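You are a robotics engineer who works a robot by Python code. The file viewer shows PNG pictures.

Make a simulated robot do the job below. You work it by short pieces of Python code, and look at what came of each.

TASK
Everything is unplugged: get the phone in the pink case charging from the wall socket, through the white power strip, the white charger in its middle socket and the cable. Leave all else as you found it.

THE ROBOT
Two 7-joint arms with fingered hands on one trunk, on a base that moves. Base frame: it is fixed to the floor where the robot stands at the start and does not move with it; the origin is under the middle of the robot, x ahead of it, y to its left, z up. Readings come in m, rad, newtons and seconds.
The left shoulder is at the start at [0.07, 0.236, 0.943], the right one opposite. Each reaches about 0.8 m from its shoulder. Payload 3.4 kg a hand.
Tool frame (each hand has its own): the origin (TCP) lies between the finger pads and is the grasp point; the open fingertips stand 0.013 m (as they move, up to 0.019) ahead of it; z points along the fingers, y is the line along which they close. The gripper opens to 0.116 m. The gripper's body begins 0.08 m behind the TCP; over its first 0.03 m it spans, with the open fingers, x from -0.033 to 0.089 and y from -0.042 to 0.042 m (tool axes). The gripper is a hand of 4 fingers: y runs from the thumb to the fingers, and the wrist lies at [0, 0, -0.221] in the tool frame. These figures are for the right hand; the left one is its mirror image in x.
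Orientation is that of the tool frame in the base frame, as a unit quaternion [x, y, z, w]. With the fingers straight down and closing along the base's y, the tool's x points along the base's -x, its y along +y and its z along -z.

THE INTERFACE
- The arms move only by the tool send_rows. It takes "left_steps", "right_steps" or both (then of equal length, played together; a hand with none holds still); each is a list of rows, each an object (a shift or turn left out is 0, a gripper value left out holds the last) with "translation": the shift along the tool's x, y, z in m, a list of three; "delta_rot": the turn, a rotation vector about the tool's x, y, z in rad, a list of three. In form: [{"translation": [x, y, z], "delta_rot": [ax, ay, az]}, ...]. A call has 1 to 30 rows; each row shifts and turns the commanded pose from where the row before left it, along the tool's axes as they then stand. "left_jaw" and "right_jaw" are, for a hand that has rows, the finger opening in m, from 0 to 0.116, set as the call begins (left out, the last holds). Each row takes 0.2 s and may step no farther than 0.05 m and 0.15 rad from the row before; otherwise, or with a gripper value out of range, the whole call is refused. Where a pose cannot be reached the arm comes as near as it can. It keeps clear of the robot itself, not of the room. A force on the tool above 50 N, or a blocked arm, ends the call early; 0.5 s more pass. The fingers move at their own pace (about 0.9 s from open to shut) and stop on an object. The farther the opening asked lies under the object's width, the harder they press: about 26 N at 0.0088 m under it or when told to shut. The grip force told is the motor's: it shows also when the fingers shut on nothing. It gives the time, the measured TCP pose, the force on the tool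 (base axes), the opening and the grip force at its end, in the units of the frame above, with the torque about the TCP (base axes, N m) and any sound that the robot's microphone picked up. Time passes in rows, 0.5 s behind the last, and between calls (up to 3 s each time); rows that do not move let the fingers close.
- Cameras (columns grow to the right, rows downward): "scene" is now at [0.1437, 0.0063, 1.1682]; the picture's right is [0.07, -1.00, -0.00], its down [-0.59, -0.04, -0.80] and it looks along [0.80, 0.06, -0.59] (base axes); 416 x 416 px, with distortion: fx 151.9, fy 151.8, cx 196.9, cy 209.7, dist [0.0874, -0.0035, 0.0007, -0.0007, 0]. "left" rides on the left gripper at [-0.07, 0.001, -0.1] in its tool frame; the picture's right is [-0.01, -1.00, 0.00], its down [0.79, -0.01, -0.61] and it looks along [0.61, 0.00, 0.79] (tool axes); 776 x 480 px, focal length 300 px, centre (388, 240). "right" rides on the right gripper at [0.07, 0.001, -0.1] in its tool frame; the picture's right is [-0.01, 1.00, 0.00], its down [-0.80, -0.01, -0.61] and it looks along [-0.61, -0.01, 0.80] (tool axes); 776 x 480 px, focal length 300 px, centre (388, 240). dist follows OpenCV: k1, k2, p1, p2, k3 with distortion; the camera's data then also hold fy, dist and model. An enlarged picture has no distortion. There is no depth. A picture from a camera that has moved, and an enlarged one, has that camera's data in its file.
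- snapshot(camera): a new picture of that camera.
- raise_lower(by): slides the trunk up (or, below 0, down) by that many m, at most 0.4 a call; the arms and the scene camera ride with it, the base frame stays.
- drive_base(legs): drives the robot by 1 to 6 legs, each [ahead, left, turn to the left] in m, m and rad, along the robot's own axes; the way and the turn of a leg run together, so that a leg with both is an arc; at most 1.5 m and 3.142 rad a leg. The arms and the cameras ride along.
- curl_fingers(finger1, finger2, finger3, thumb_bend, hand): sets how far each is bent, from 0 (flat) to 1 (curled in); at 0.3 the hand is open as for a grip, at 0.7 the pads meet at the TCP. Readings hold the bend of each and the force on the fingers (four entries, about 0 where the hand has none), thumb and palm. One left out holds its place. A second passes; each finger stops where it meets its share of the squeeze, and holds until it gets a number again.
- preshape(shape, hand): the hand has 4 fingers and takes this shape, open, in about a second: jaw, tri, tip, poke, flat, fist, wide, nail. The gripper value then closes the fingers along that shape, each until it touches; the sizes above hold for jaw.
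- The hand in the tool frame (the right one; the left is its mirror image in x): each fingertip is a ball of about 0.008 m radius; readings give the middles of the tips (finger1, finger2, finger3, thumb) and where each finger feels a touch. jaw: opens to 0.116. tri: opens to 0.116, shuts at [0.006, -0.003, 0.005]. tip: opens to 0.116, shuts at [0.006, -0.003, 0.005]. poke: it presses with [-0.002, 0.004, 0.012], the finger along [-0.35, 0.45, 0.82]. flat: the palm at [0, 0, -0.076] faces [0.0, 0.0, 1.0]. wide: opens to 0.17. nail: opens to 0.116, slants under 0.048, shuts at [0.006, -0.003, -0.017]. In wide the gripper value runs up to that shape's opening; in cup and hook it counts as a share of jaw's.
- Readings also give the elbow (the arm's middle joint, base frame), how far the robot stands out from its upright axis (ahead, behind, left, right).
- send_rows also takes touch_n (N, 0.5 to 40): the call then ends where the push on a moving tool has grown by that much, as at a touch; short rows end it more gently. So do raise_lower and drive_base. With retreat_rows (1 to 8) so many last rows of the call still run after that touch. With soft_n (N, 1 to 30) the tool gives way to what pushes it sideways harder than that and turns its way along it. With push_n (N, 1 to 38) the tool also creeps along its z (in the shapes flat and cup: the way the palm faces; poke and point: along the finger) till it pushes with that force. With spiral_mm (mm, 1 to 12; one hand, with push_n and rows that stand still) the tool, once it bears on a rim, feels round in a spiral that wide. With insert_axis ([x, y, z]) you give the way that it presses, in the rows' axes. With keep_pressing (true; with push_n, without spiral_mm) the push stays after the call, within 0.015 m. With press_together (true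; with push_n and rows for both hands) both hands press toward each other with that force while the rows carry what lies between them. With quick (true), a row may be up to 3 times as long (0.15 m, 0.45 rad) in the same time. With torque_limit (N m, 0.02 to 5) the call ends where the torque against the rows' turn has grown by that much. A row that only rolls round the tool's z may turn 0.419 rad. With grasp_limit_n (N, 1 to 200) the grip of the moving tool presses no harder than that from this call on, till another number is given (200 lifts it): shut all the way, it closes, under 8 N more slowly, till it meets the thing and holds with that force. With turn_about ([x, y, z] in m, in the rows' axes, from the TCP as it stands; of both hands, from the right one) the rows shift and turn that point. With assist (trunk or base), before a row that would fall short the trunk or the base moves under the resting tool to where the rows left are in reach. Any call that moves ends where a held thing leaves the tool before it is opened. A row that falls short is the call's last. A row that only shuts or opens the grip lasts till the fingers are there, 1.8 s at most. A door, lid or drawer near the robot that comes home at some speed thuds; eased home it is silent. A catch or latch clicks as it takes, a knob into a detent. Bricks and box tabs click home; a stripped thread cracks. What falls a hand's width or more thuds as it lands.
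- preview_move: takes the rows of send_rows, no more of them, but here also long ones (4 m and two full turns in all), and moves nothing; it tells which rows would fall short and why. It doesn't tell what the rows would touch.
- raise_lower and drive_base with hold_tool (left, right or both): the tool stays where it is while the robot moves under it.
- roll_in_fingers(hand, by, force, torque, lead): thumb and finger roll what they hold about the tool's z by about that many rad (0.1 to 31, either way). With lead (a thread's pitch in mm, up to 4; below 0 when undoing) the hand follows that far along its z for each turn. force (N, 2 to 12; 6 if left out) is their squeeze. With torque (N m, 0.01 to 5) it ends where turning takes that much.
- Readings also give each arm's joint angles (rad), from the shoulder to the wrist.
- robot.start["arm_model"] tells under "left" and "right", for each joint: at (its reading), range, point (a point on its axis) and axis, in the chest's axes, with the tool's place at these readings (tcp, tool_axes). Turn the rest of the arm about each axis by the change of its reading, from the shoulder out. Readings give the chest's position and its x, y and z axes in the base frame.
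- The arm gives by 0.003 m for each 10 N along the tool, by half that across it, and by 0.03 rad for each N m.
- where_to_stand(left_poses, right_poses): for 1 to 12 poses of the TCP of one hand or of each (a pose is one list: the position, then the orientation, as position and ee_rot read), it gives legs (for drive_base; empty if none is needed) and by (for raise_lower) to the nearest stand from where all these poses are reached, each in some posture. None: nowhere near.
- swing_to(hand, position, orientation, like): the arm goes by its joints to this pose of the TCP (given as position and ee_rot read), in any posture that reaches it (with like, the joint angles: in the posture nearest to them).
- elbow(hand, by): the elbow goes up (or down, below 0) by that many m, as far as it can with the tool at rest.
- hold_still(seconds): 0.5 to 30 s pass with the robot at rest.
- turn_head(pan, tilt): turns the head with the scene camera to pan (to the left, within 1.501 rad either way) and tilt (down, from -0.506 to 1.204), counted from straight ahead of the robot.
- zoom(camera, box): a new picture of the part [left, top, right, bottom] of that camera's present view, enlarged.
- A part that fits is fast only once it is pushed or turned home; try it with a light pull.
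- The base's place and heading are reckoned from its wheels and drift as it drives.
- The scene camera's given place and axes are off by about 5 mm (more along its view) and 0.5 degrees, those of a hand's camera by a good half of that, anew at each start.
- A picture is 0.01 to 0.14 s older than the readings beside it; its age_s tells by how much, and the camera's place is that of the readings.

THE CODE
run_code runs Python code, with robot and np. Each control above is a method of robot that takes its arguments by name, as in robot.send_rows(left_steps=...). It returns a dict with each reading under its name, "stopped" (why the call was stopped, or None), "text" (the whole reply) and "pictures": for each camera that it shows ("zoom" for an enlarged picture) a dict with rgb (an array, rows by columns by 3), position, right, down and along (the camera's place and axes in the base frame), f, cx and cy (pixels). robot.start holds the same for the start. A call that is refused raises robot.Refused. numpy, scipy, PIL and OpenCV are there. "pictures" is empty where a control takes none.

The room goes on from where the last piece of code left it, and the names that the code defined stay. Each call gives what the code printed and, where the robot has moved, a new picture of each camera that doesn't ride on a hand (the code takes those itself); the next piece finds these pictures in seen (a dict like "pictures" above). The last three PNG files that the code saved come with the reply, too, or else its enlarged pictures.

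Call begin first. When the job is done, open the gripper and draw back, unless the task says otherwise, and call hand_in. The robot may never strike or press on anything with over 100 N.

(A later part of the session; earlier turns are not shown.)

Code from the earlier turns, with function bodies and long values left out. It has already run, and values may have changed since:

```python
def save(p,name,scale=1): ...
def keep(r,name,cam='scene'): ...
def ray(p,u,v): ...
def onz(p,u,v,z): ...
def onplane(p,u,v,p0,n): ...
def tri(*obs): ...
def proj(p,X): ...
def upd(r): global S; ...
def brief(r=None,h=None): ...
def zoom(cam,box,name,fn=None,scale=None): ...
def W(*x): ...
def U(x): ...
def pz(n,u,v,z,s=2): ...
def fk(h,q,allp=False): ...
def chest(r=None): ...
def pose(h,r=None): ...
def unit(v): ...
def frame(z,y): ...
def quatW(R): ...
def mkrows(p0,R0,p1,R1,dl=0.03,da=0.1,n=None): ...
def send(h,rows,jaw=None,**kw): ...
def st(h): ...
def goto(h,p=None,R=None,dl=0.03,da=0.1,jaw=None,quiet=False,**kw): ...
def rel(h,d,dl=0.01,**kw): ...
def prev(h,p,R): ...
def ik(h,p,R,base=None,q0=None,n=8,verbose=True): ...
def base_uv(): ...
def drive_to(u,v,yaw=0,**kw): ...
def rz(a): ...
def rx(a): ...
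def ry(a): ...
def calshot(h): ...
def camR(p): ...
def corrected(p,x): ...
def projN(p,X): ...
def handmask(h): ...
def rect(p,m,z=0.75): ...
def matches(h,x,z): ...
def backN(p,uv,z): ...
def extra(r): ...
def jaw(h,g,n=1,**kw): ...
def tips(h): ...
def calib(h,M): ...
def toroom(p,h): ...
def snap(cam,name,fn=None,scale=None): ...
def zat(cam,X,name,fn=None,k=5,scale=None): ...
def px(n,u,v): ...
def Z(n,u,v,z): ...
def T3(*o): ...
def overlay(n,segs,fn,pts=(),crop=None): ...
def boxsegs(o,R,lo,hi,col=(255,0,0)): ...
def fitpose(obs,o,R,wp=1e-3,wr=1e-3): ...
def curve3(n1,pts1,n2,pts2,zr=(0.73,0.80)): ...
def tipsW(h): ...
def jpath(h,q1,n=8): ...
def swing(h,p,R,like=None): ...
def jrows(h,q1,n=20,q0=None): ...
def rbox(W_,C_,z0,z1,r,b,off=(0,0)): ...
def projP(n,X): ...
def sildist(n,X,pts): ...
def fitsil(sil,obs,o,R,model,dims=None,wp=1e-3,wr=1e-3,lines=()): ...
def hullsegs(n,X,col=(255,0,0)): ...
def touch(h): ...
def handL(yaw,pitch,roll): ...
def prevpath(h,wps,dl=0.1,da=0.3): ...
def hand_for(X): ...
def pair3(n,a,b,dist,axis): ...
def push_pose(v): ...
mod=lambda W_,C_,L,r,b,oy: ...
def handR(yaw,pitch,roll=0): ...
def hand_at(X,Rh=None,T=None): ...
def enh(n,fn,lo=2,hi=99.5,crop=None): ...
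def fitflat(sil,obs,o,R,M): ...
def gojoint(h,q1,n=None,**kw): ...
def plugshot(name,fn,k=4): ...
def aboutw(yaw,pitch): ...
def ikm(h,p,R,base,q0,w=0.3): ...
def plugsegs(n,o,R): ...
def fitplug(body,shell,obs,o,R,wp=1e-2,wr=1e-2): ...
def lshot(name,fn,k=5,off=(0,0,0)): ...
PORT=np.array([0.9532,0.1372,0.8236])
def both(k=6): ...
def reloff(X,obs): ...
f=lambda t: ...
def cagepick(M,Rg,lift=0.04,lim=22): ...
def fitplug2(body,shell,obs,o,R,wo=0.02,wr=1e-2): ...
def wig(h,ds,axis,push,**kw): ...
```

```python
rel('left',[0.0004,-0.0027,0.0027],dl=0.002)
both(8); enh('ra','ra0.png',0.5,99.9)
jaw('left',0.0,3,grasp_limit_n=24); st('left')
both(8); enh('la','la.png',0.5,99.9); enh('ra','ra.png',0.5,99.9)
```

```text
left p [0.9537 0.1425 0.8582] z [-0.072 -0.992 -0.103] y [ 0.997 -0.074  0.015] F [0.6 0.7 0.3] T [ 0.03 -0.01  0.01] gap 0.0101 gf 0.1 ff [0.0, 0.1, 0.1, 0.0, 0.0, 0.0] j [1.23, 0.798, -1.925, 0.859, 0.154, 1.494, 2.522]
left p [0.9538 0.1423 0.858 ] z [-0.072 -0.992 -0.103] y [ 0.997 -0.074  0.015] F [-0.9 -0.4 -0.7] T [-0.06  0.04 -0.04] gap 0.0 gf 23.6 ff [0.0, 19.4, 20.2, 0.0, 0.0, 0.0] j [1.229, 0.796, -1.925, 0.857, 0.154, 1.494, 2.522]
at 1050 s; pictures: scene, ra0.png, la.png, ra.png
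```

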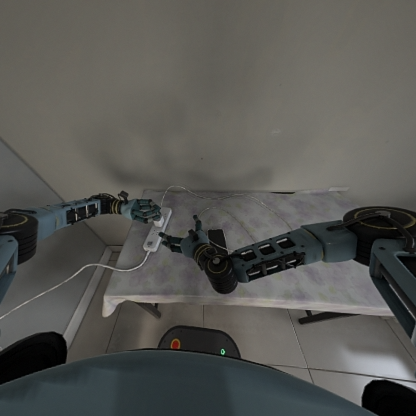

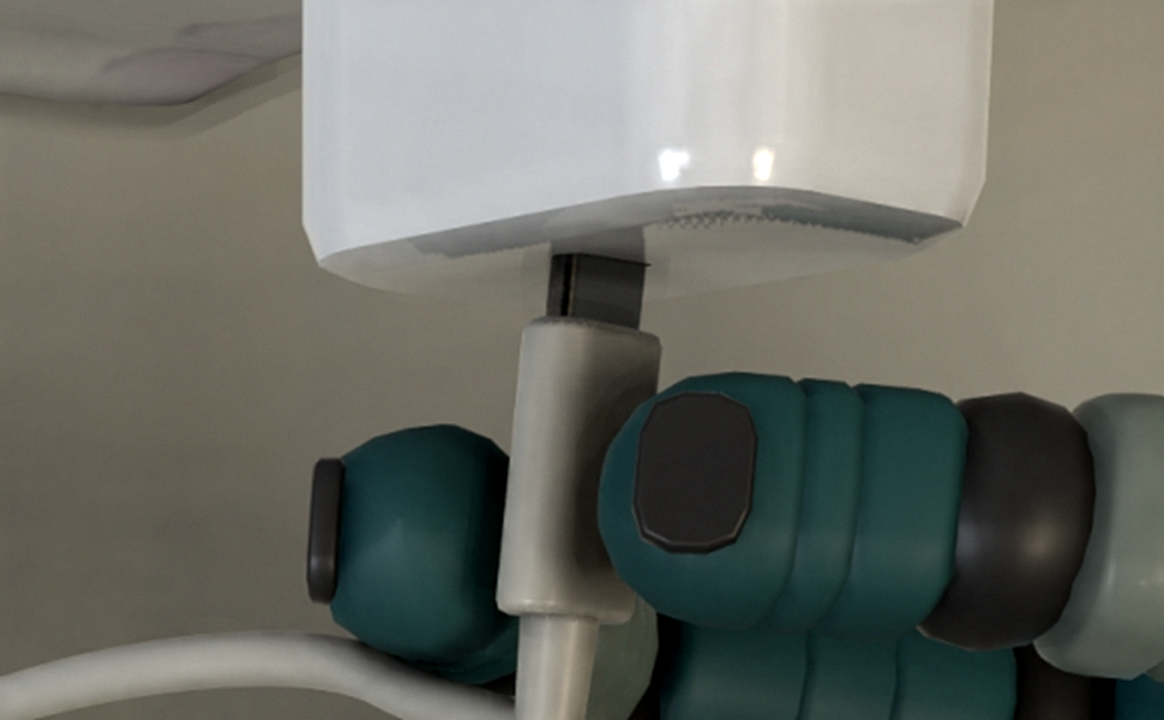

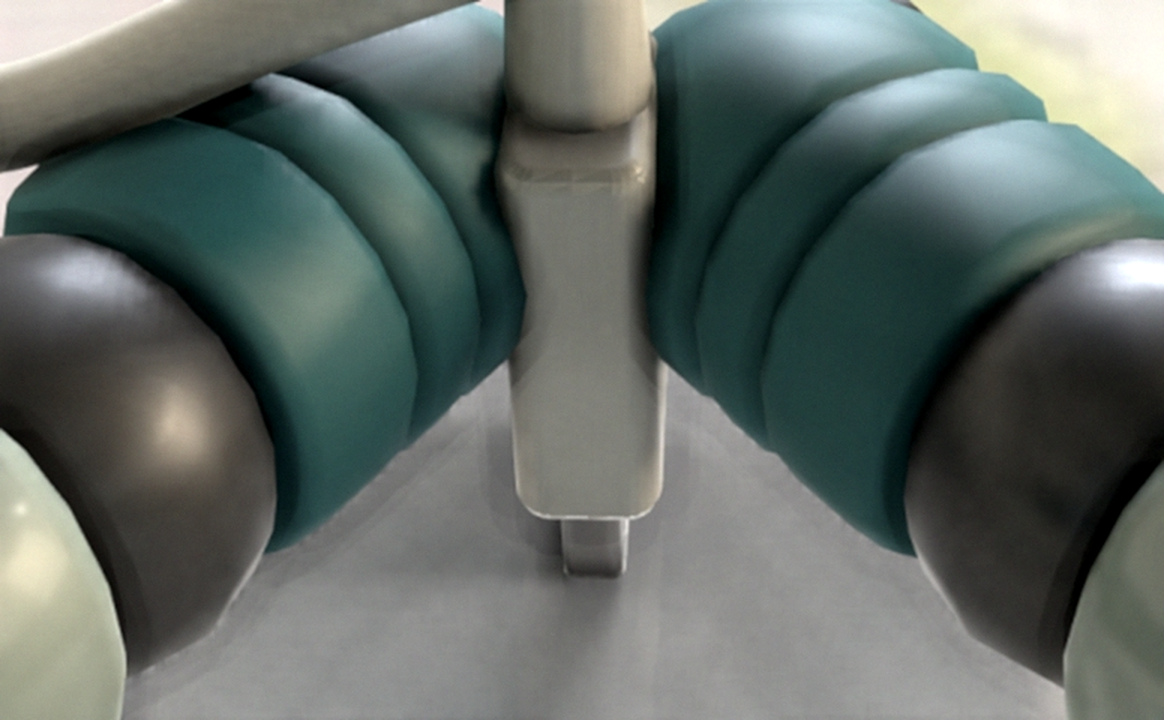

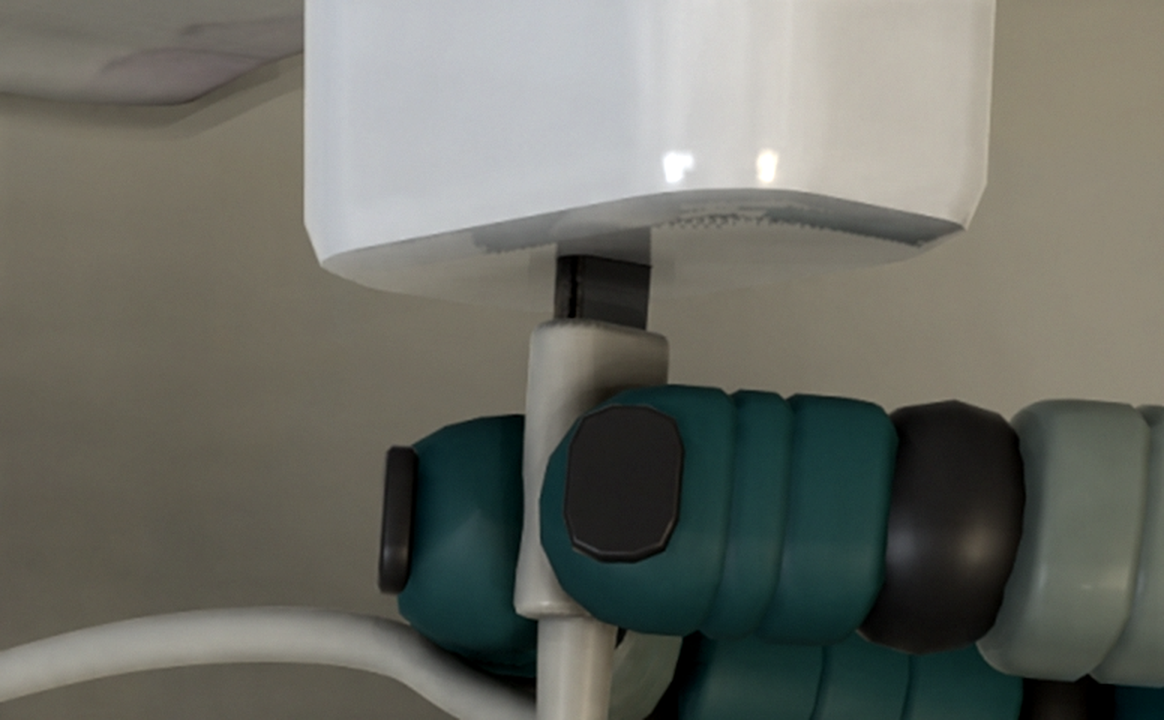

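```python
wig('left',[(-0.3,0.15,0),(-0.3,0.15,0)]+[(0,0,0)]*8,[0,0,-1],15.0)
both(8); enh('la','la.png',0.5,99.9); enh('ra','ra.png',0.5,99.9)
```

```text
left p [0.9554 0.142  0.8569] z [-0.071 -0.993 -0.096] y [ 0.997 -0.073  0.018] F [-0.9  0.1 15.6] T [-0.01  0.06  0.02] gap 0.0 gf 23.9 ff [0.0, 21.5, 22.8, 0.0, 0.0, 0.0] j [1.213, 0.773, -1.918, 0.819, 0.161, 1.513, 2.515]
moved mm [ 1.6 -0.3 -1.1]
at 1055 s; pictures: scene, la.png, ra.png
```

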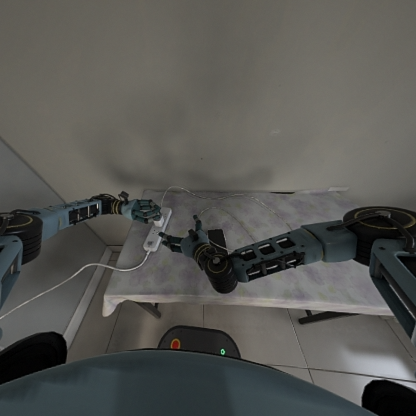

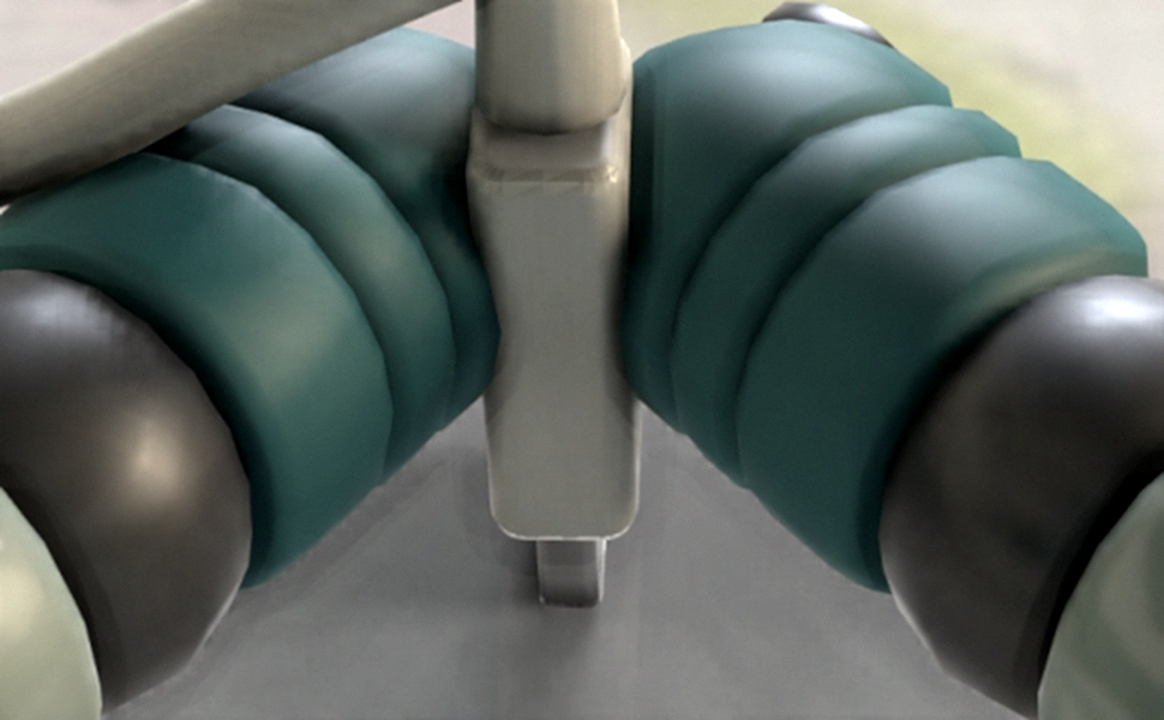

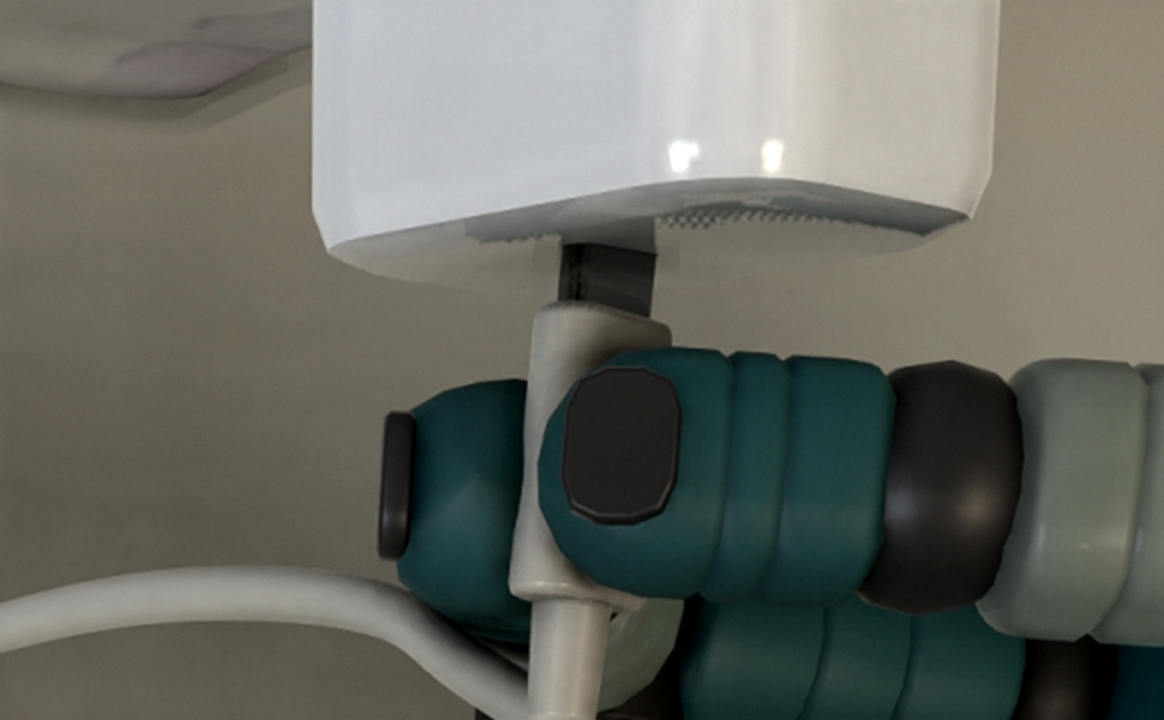

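```python
wig('left',[(-0.25,0.4,0)]*3+[(0,0,0)]*4,[0,0,-1],14.0)
both(8); enh('la','la.png',0.5,99.9); enh('ra','ra.png',0.5,99.9)
```

```text
left p [0.9549 0.1416 0.8564] z [-0.072 -0.993 -0.095] y [ 0.997 -0.074  0.02 ] F [ 1.4 -1.8 14.1] T [-0.06 -0.    0.  ] gap 0.0 gf 24.2 ff [0.0, 22.0, 21.7, 0.1, 0.0, 0.1] j [1.215, 0.782, -1.918, 0.831, 0.159, 1.508, 2.513]
moved mm [-0.4 -0.4 -0.5]
at 1061 s; pictures: scene, la.png, ra.png
```

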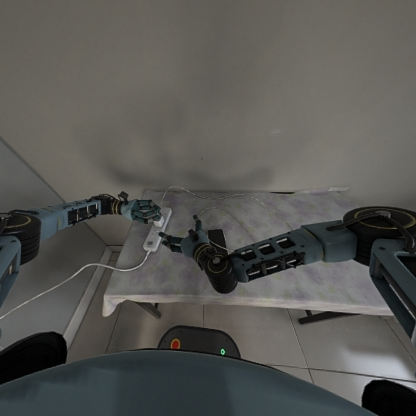

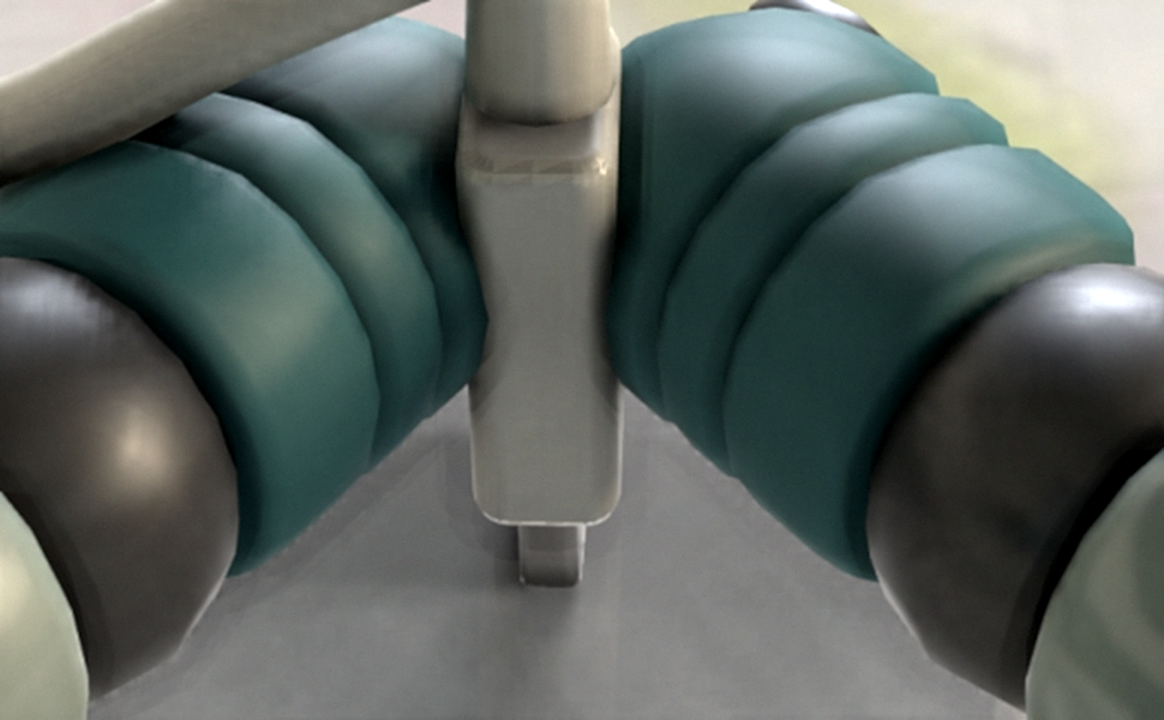

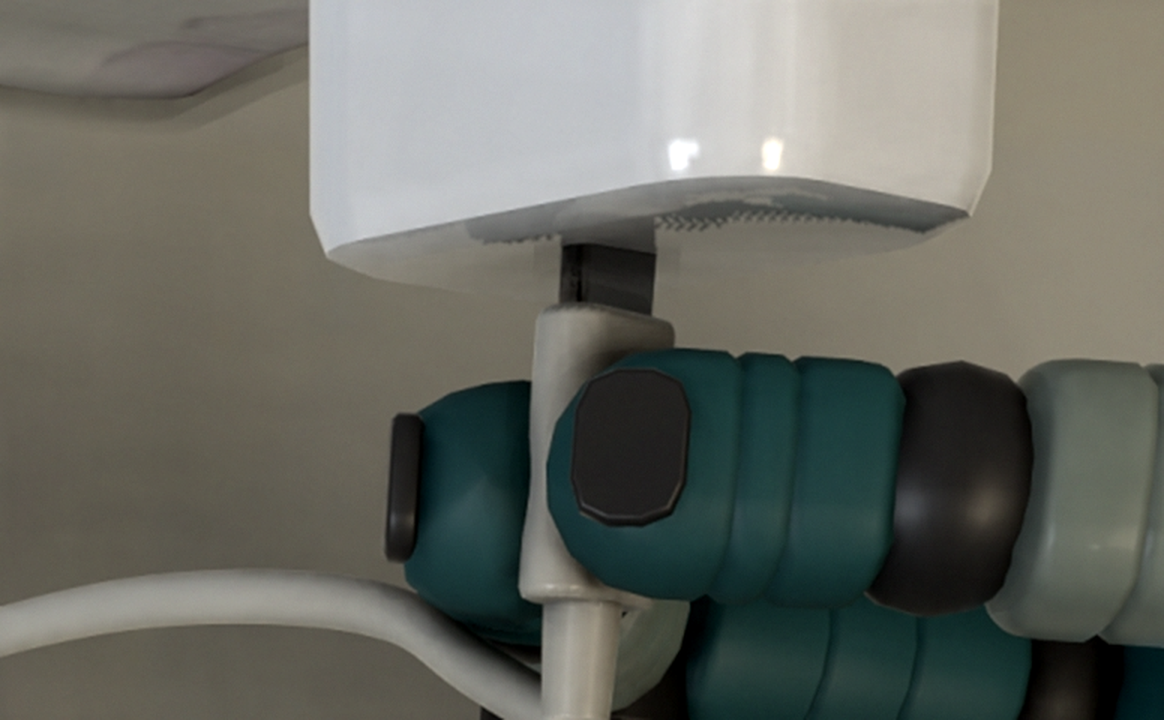

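```python
wig('left',[(0,0.2,0),(0,0,0),(0,0,0),(0,0.6,0),(0,-1.2,0),(0,0.6,0),(0.6,0,0),(-1.2,0,0),(0.6,0,0),(0,0,0),(0,0,0)],[0,0,-1],20.0,grasp_limit_n=30)
both(8); enh('la','la.png',0.5,99.9); enh('ra','ra.png',0.5,99.9)
```

```text
left p [0.9553 0.143  0.8544] z [-0.072 -0.993 -0.094] y [ 0.997 -0.074  0.022] F [-0.1 -0.9 18.5] T [-0.06  0.01 -0.01] gap 0.0 gf 25.7 ff [0.1, 24.0, 24.3, 0.0, 0.0, 0.1] j [1.206, 0.77, -1.915, 0.808, 0.161, 1.52, 2.51]
moved mm [ 0.3  1.4 -2. ]
at 1066 s; pictures: scene, la.png, ra.png
```

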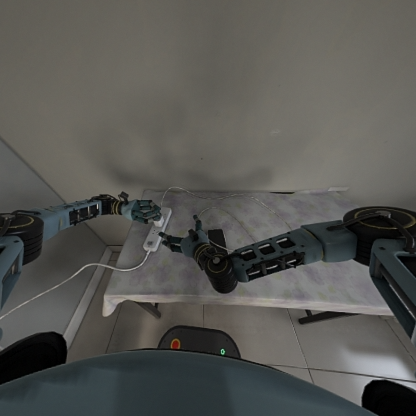

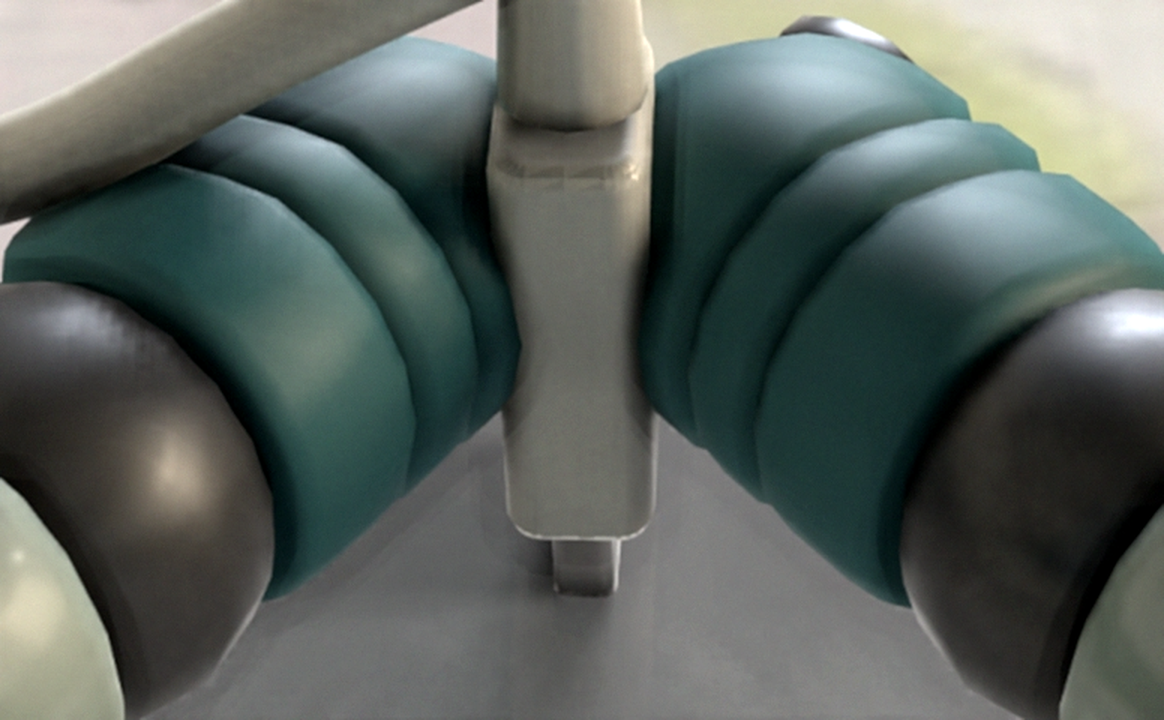

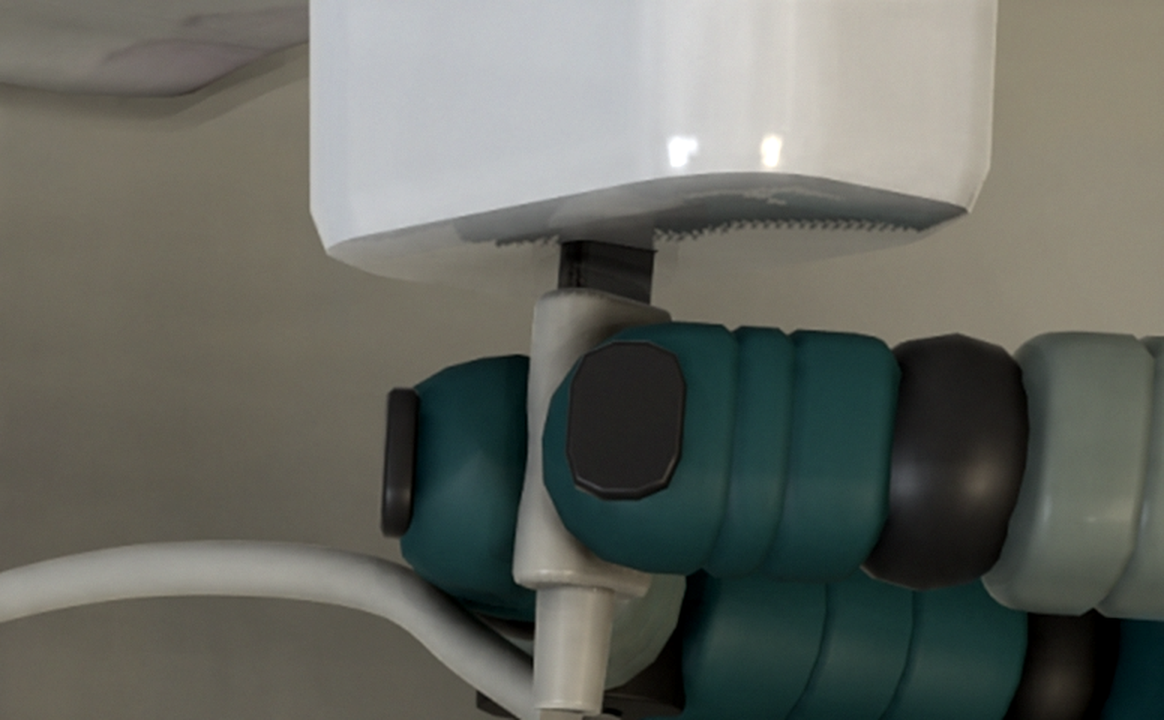

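```python
wig('left',[(-0.15,0.45,0)]*4+[(0,0,0)]*4,[0,0,-1],20.0)
both(8); enh('la','la.png',0.5,99.9); enh('ra','ra.png',0.5,99.9)
```

```text
>> heard: snap
left p [0.9552 0.1432 0.8531] z [-0.071 -0.993 -0.094] y [ 0.997 -0.073  0.021] F [-0.  -1.9 14.3] T [-0.09 -0.02  0.02] gap 0.0 gf 25.5 ff [0.1, 24.1, 23.3, 0.0, 0.1, 0.1] j [1.201, 0.77, -1.915, 0.803, 0.161, 1.524, 2.506]
moved mm [-0.   0.2 -1.3]
at 1072 s; pictures: scene, la.png, ra.png
```

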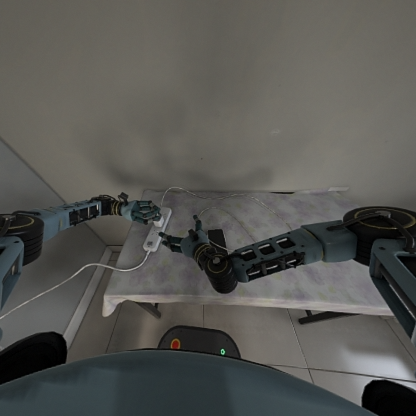

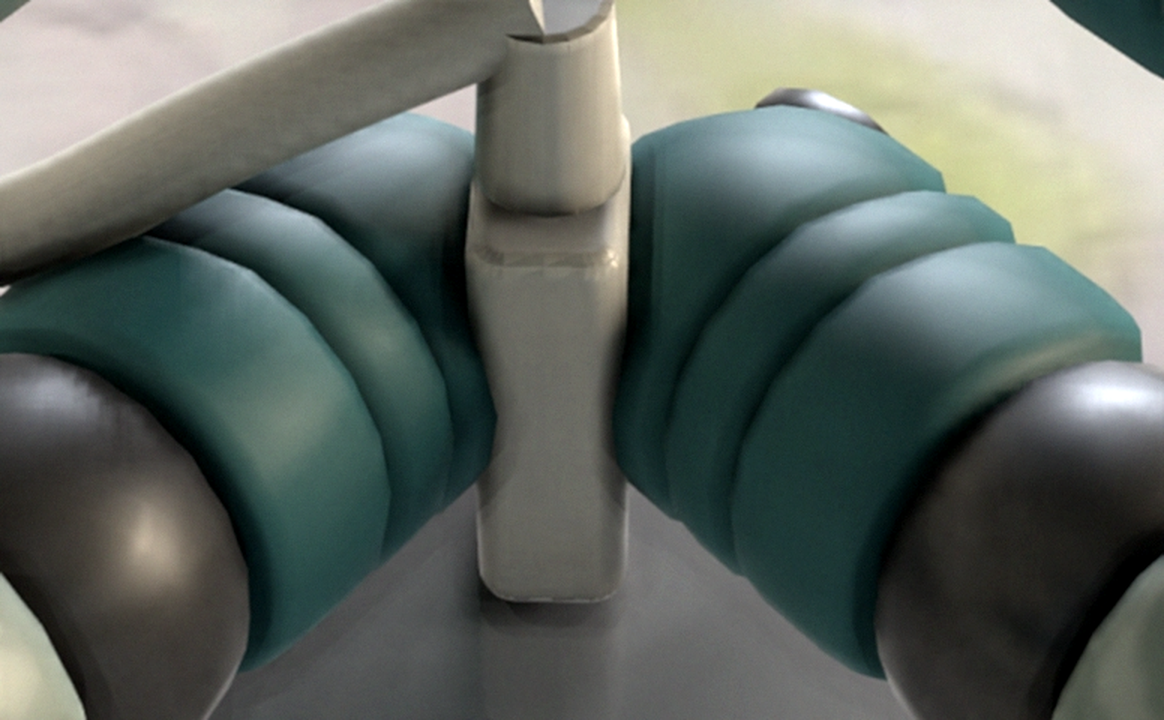

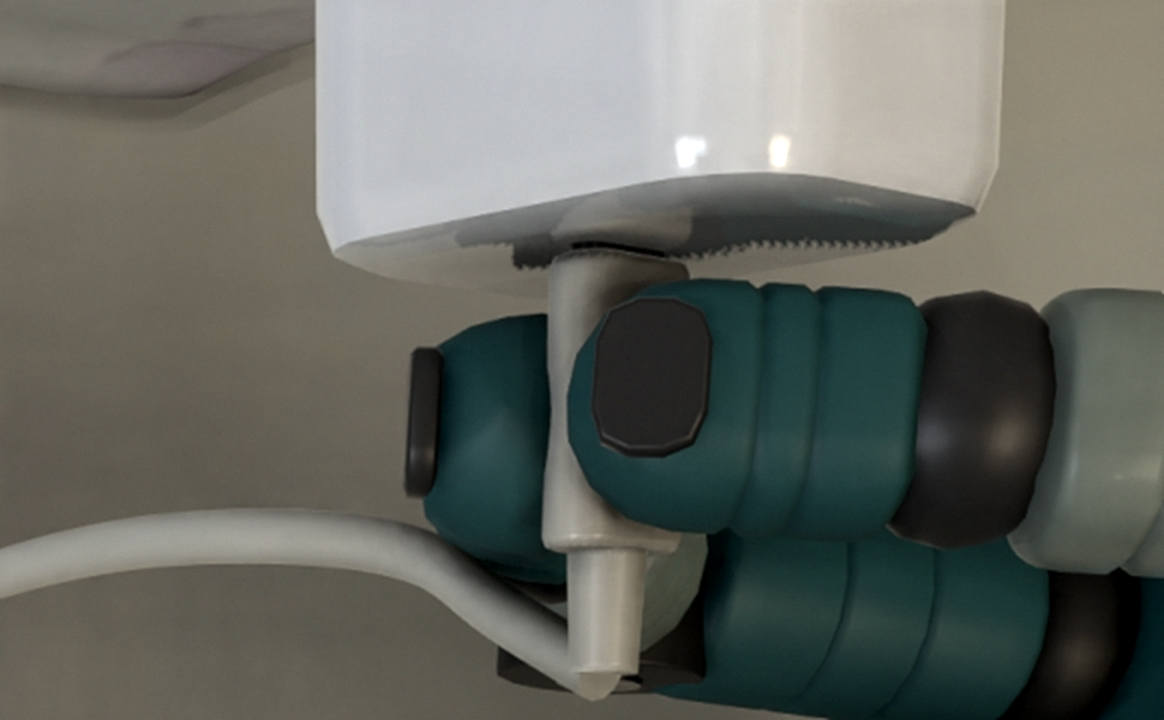

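```python
wig('left',[(0,-0.3,0)]+[(0,0,0)]*5,[0,0,-1],19.0)
both(8); enh('ra','ra0.png',0.5,99.9)
wig('left',[(0,0,0)]*9,[0,0,-1],1.0)
jaw('left',0.014,3); st('left')
both(6); enh('la','la.png',0.5,99.9); enh('ra','ra.png',0.5,99.9)
```

```text
left p [0.954  0.1436 0.8519] z [-0.072 -0.993 -0.094] y [ 0.997 -0.074  0.022] F [ 0.9 -1.4 18.9] T [-0.1  -0.01  0.02] gap 0.0 gf 25.7 ff [0.0, 24.4, 23.5, 0.0, 0.0, 0.0] j [1.196, 0.764, -1.913, 0.791, 0.162, 1.529, 2.503]
moved mm [-1.2  0.4 -1.2]
left p [0.9547 0.1452 0.8528] z [-0.072 -0.992 -0.105] y [ 0.997 -0.074  0.016] F [ 1.2 -1.   1.5] T [-0.05 -0.03 -0.03] gap 0.0 gf 25.9 ff [0.0, 24.2, 23.1, 0.0, 0.0, 0.0] j [1.21, 0.787, -1.916, 0.833, 0.15, 1.51, 2.512]
moved mm [0.7 1.6 0.9]
left p [0.9552 0.1451 0.8528] z [-0.07  -0.992 -0.101] y [ 0.997 -0.072  0.015] F [-0.1 -0.2  0.3] T [-0.01  0.02 -0.01] gap 0.0131 gf 0.1 ff [0.0, 0.0, 0.1, 0.0, 0.1, 0.0] j [1.21, 0.787, -1.916, 0.833, 0.15, 1.508, 2.513]
at 1082 s; pictures: scene, ra0.png, la.png, ra.png
```

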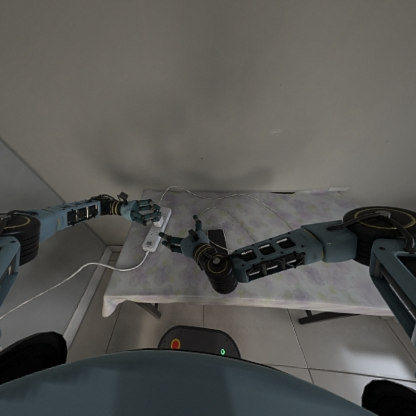

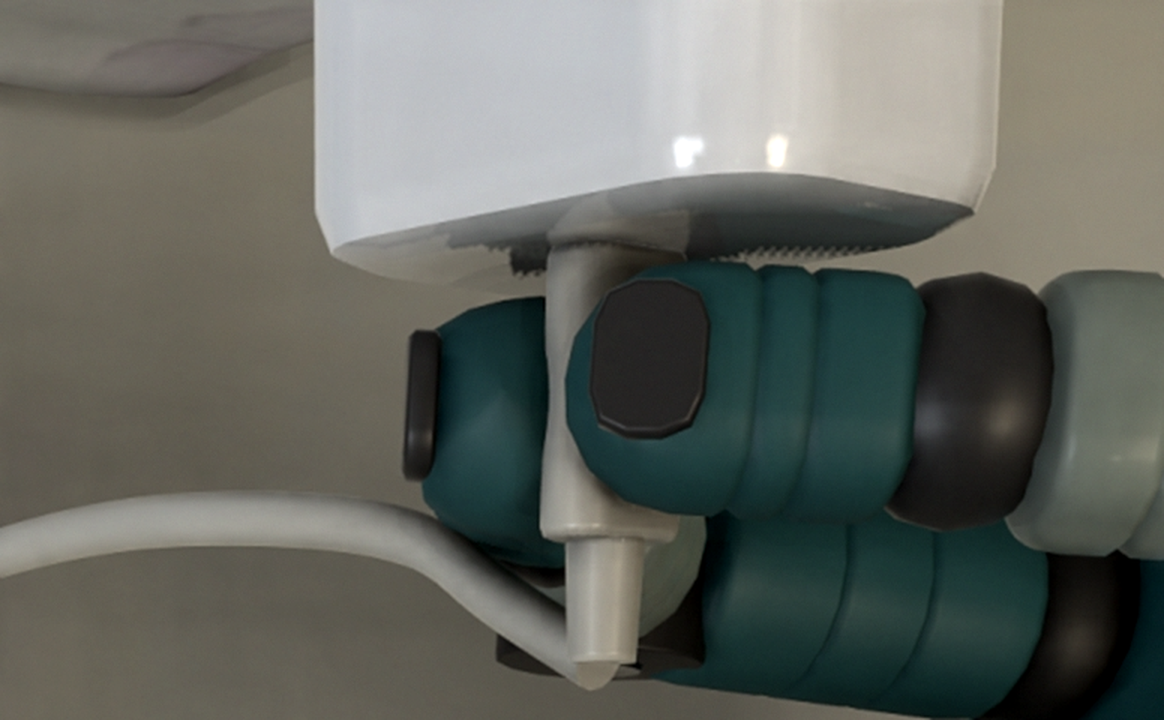

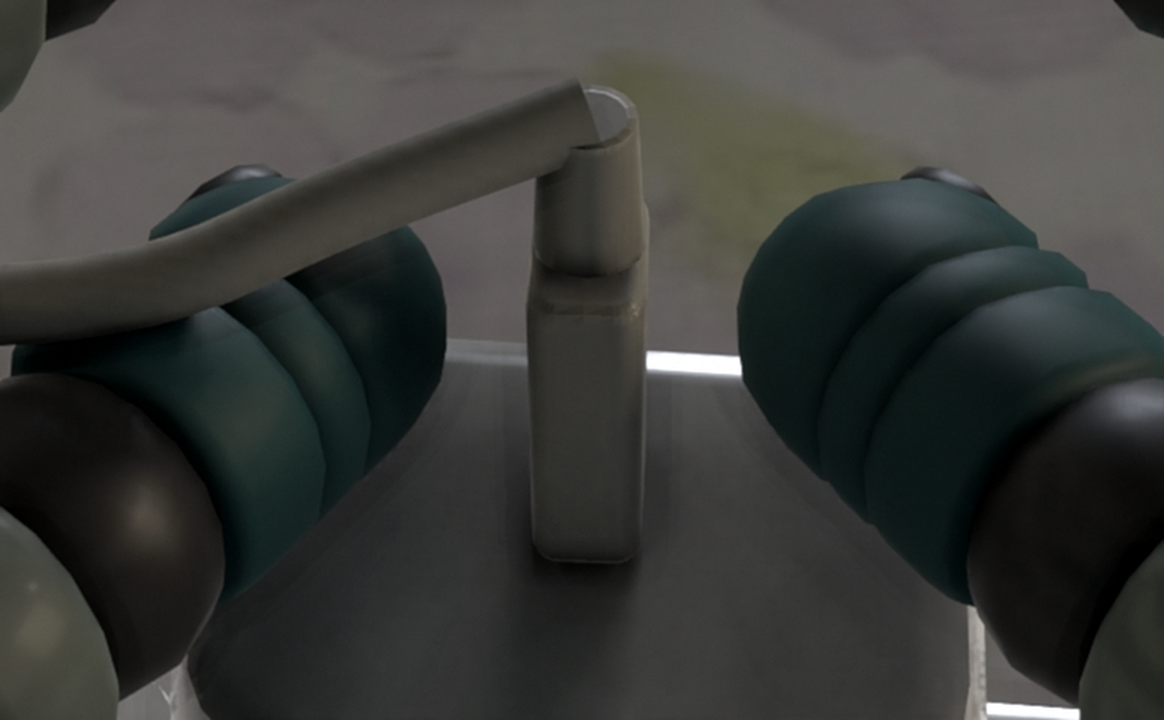

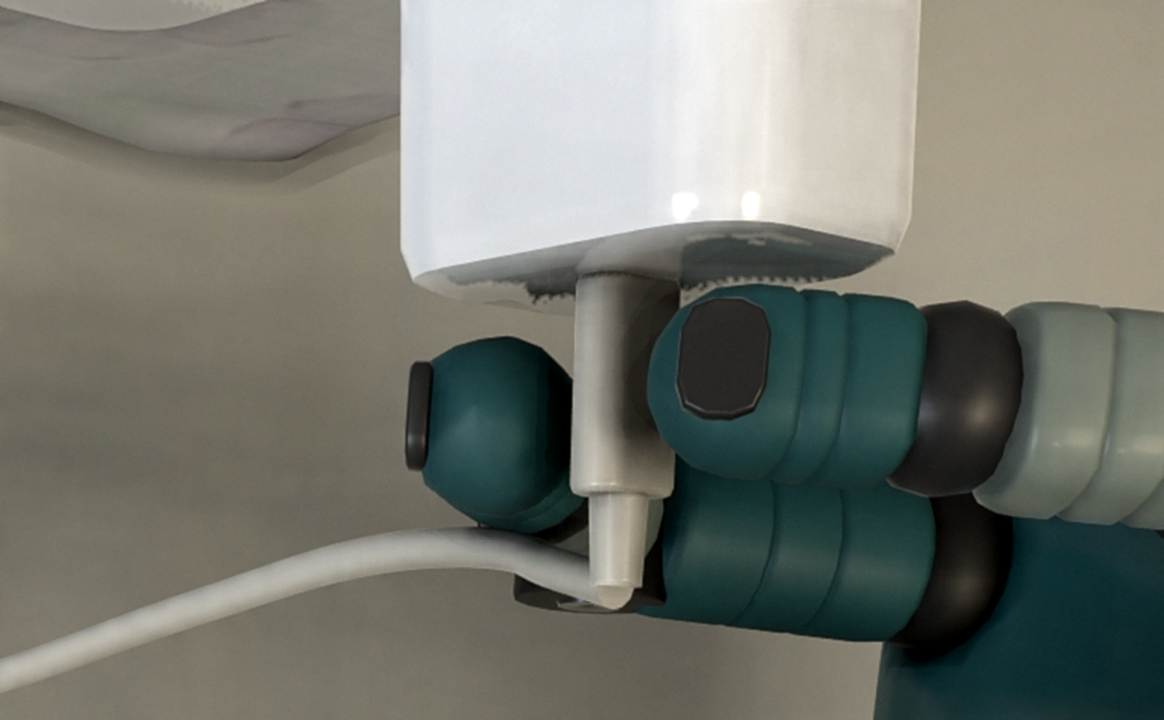

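```python
rel('left',[0.001,0.02,0.001],dl=0.004)
rel('left',[0.003,0.04,0.002],dl=0.008)
snap('left','l','l.png'); zat('right',PORT+[0,0,0.01],'ra','ra.png',k=3); snap('scene','s','s.png')
```

```text
left p [0.9536 0.1645 0.8529] z [-0.07  -0.992 -0.101] y [ 0.997 -0.072  0.015] F [ 1.1 -0.5  0.5] T [-0.02 -0.   -0.01] gap 0.0129 gf 0.1 ff [0.0, 0.1, 0.1, 0.0, 0.0, 0.1] j [1.197, 0.782, -1.911, 0.754, 0.148, 1.578, 2.517]
left p [0.9577 0.204  0.856 ] z [-0.072 -0.992 -0.103] y [ 0.997 -0.074  0.015] F [-0.3 -0.6 -0.3] T [-0.02 -0.01  0.  ] gap 0.0129 gf 0.1 ff [0.0, 0.1, 0.0, 0.1, 0.1, 0.0] j [1.154, 0.717, -1.894, 0.496, 0.154, 1.765, 2.529]
at 1086 s; pictures: scene, l.png, ra.png, s.png
```

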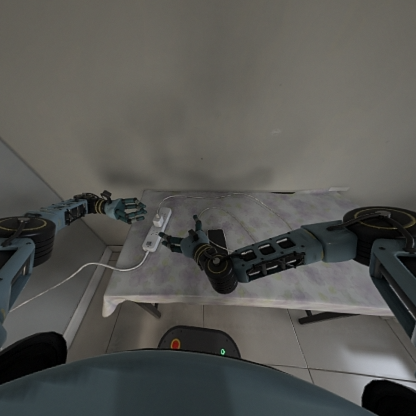

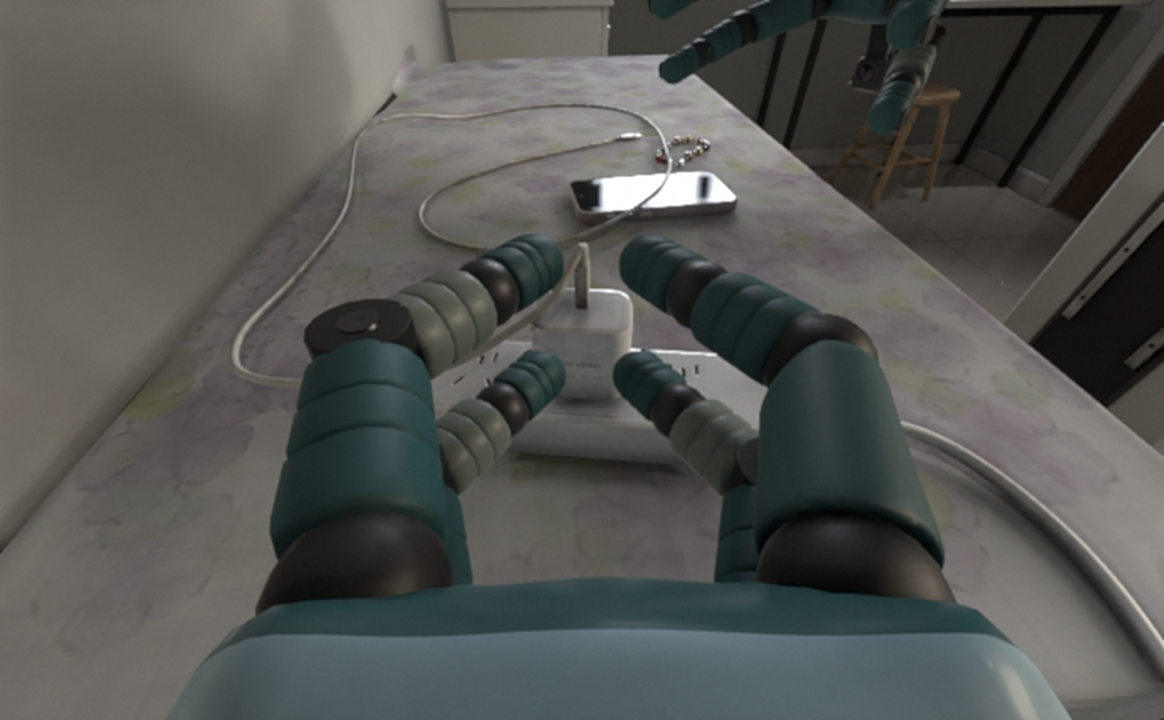

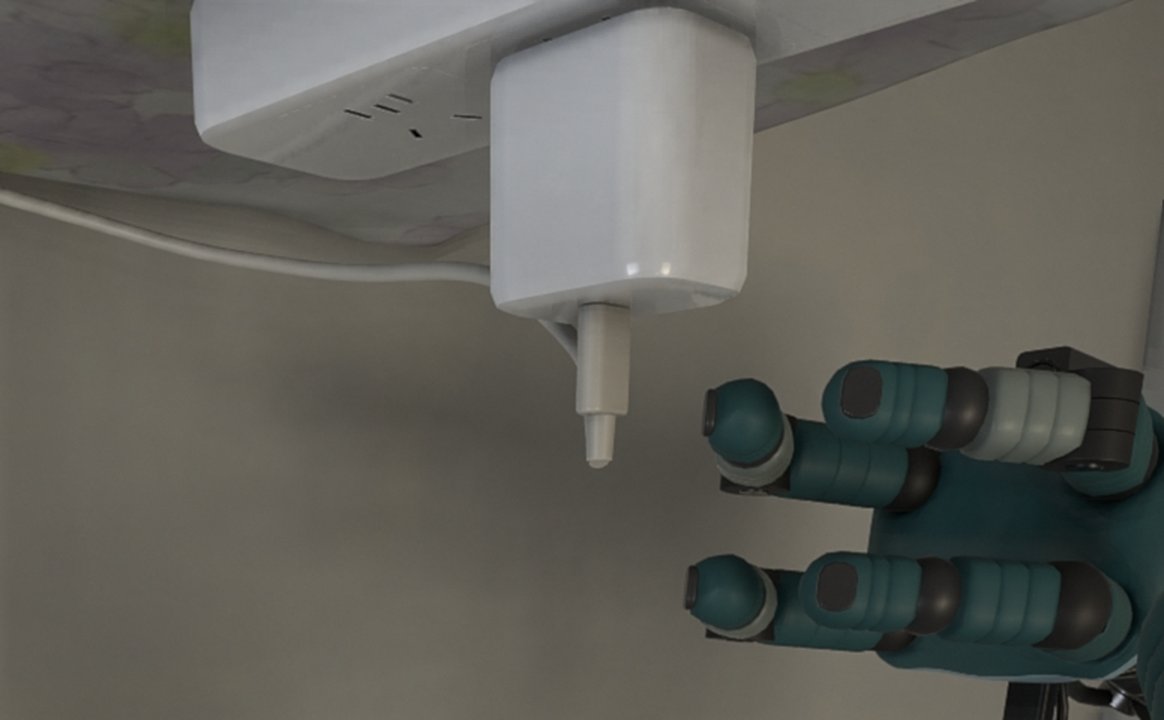

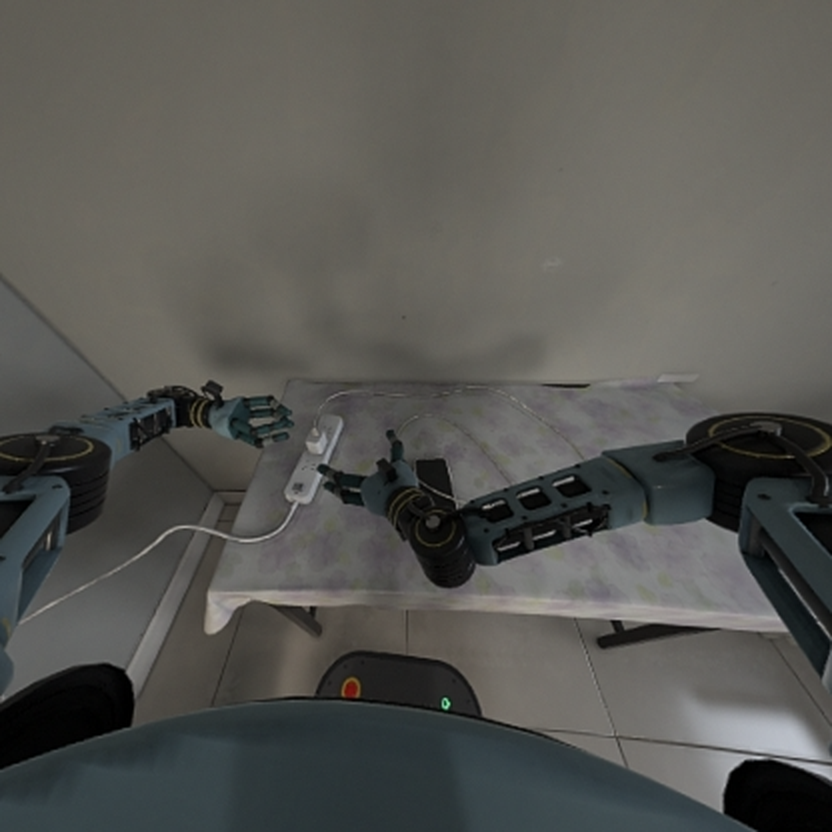

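```python
goto('left',[0.90,0.20,0.96],handL(-85,15,0),dl=0.02)
goto('right',[0.84,-0.08,0.96],handR(15,50,180),dl=0.02)
goto('right',[0.86,-0.17,0.96],handR(0,90,180),dl=0.02)
snap('right','r','r.png'); snap('left','l','l.png'); snap('scene','s','s.png')
```

```text
left p [0.8973 0.197  0.9617] z [ 0.09  -0.962 -0.258] y [0.996 0.092 0.005] F [0.3 0.6 0. ] T [ 0.02 -0.01 -0.03] gap 0.0129 gf 0.0 ff [0.1, 0.0, 0.0, 0.1, 0.0, 0.0] j [1.567, 1.424, -1.904, 1.614, -0.166, 1.164, 2.875]
   err [-0.0027 -0.003   0.0017] [ 0.    -0.005  0.005]
right p [ 0.8382 -0.0825  0.9591] z [ 0.621  0.167 -0.766] y [-0.261  0.965 -0.001] F [-0.5  0.2  0. ] T [ 0.03 -0.   -0.02] gap 0.1161 gf 0.0 ff [0.0, 0.0, 0.0, 0.0, 0.0, 0.0] j [1.669, 0.597, -1.665, 2.377, 0.895, -1.429, -0.035]
   err [-0.0018 -0.0025 -0.0009] [-0.001 -0.001  0.002]
right p [ 0.8617 -0.1702  0.96  ] z [ 0.006  0.005 -1.   ] y [0.002 1.    0.005] F [-0.4 -0.2  0.4] T [ 0.   -0.01  0.01] gap 0.1161 gf 0.1 ff [0.1, 0.0, 0.1, 0.1, 0.0, 0.0] j [1.656, 0.651, -1.518, 1.848, 1.662, -1.644, -0.422]
   err [ 0.0017 -0.0002  0.    ] [ 0.005 -0.006 -0.002]
at 1093 s; pictures: scene, r.png, l.png, s.png
```

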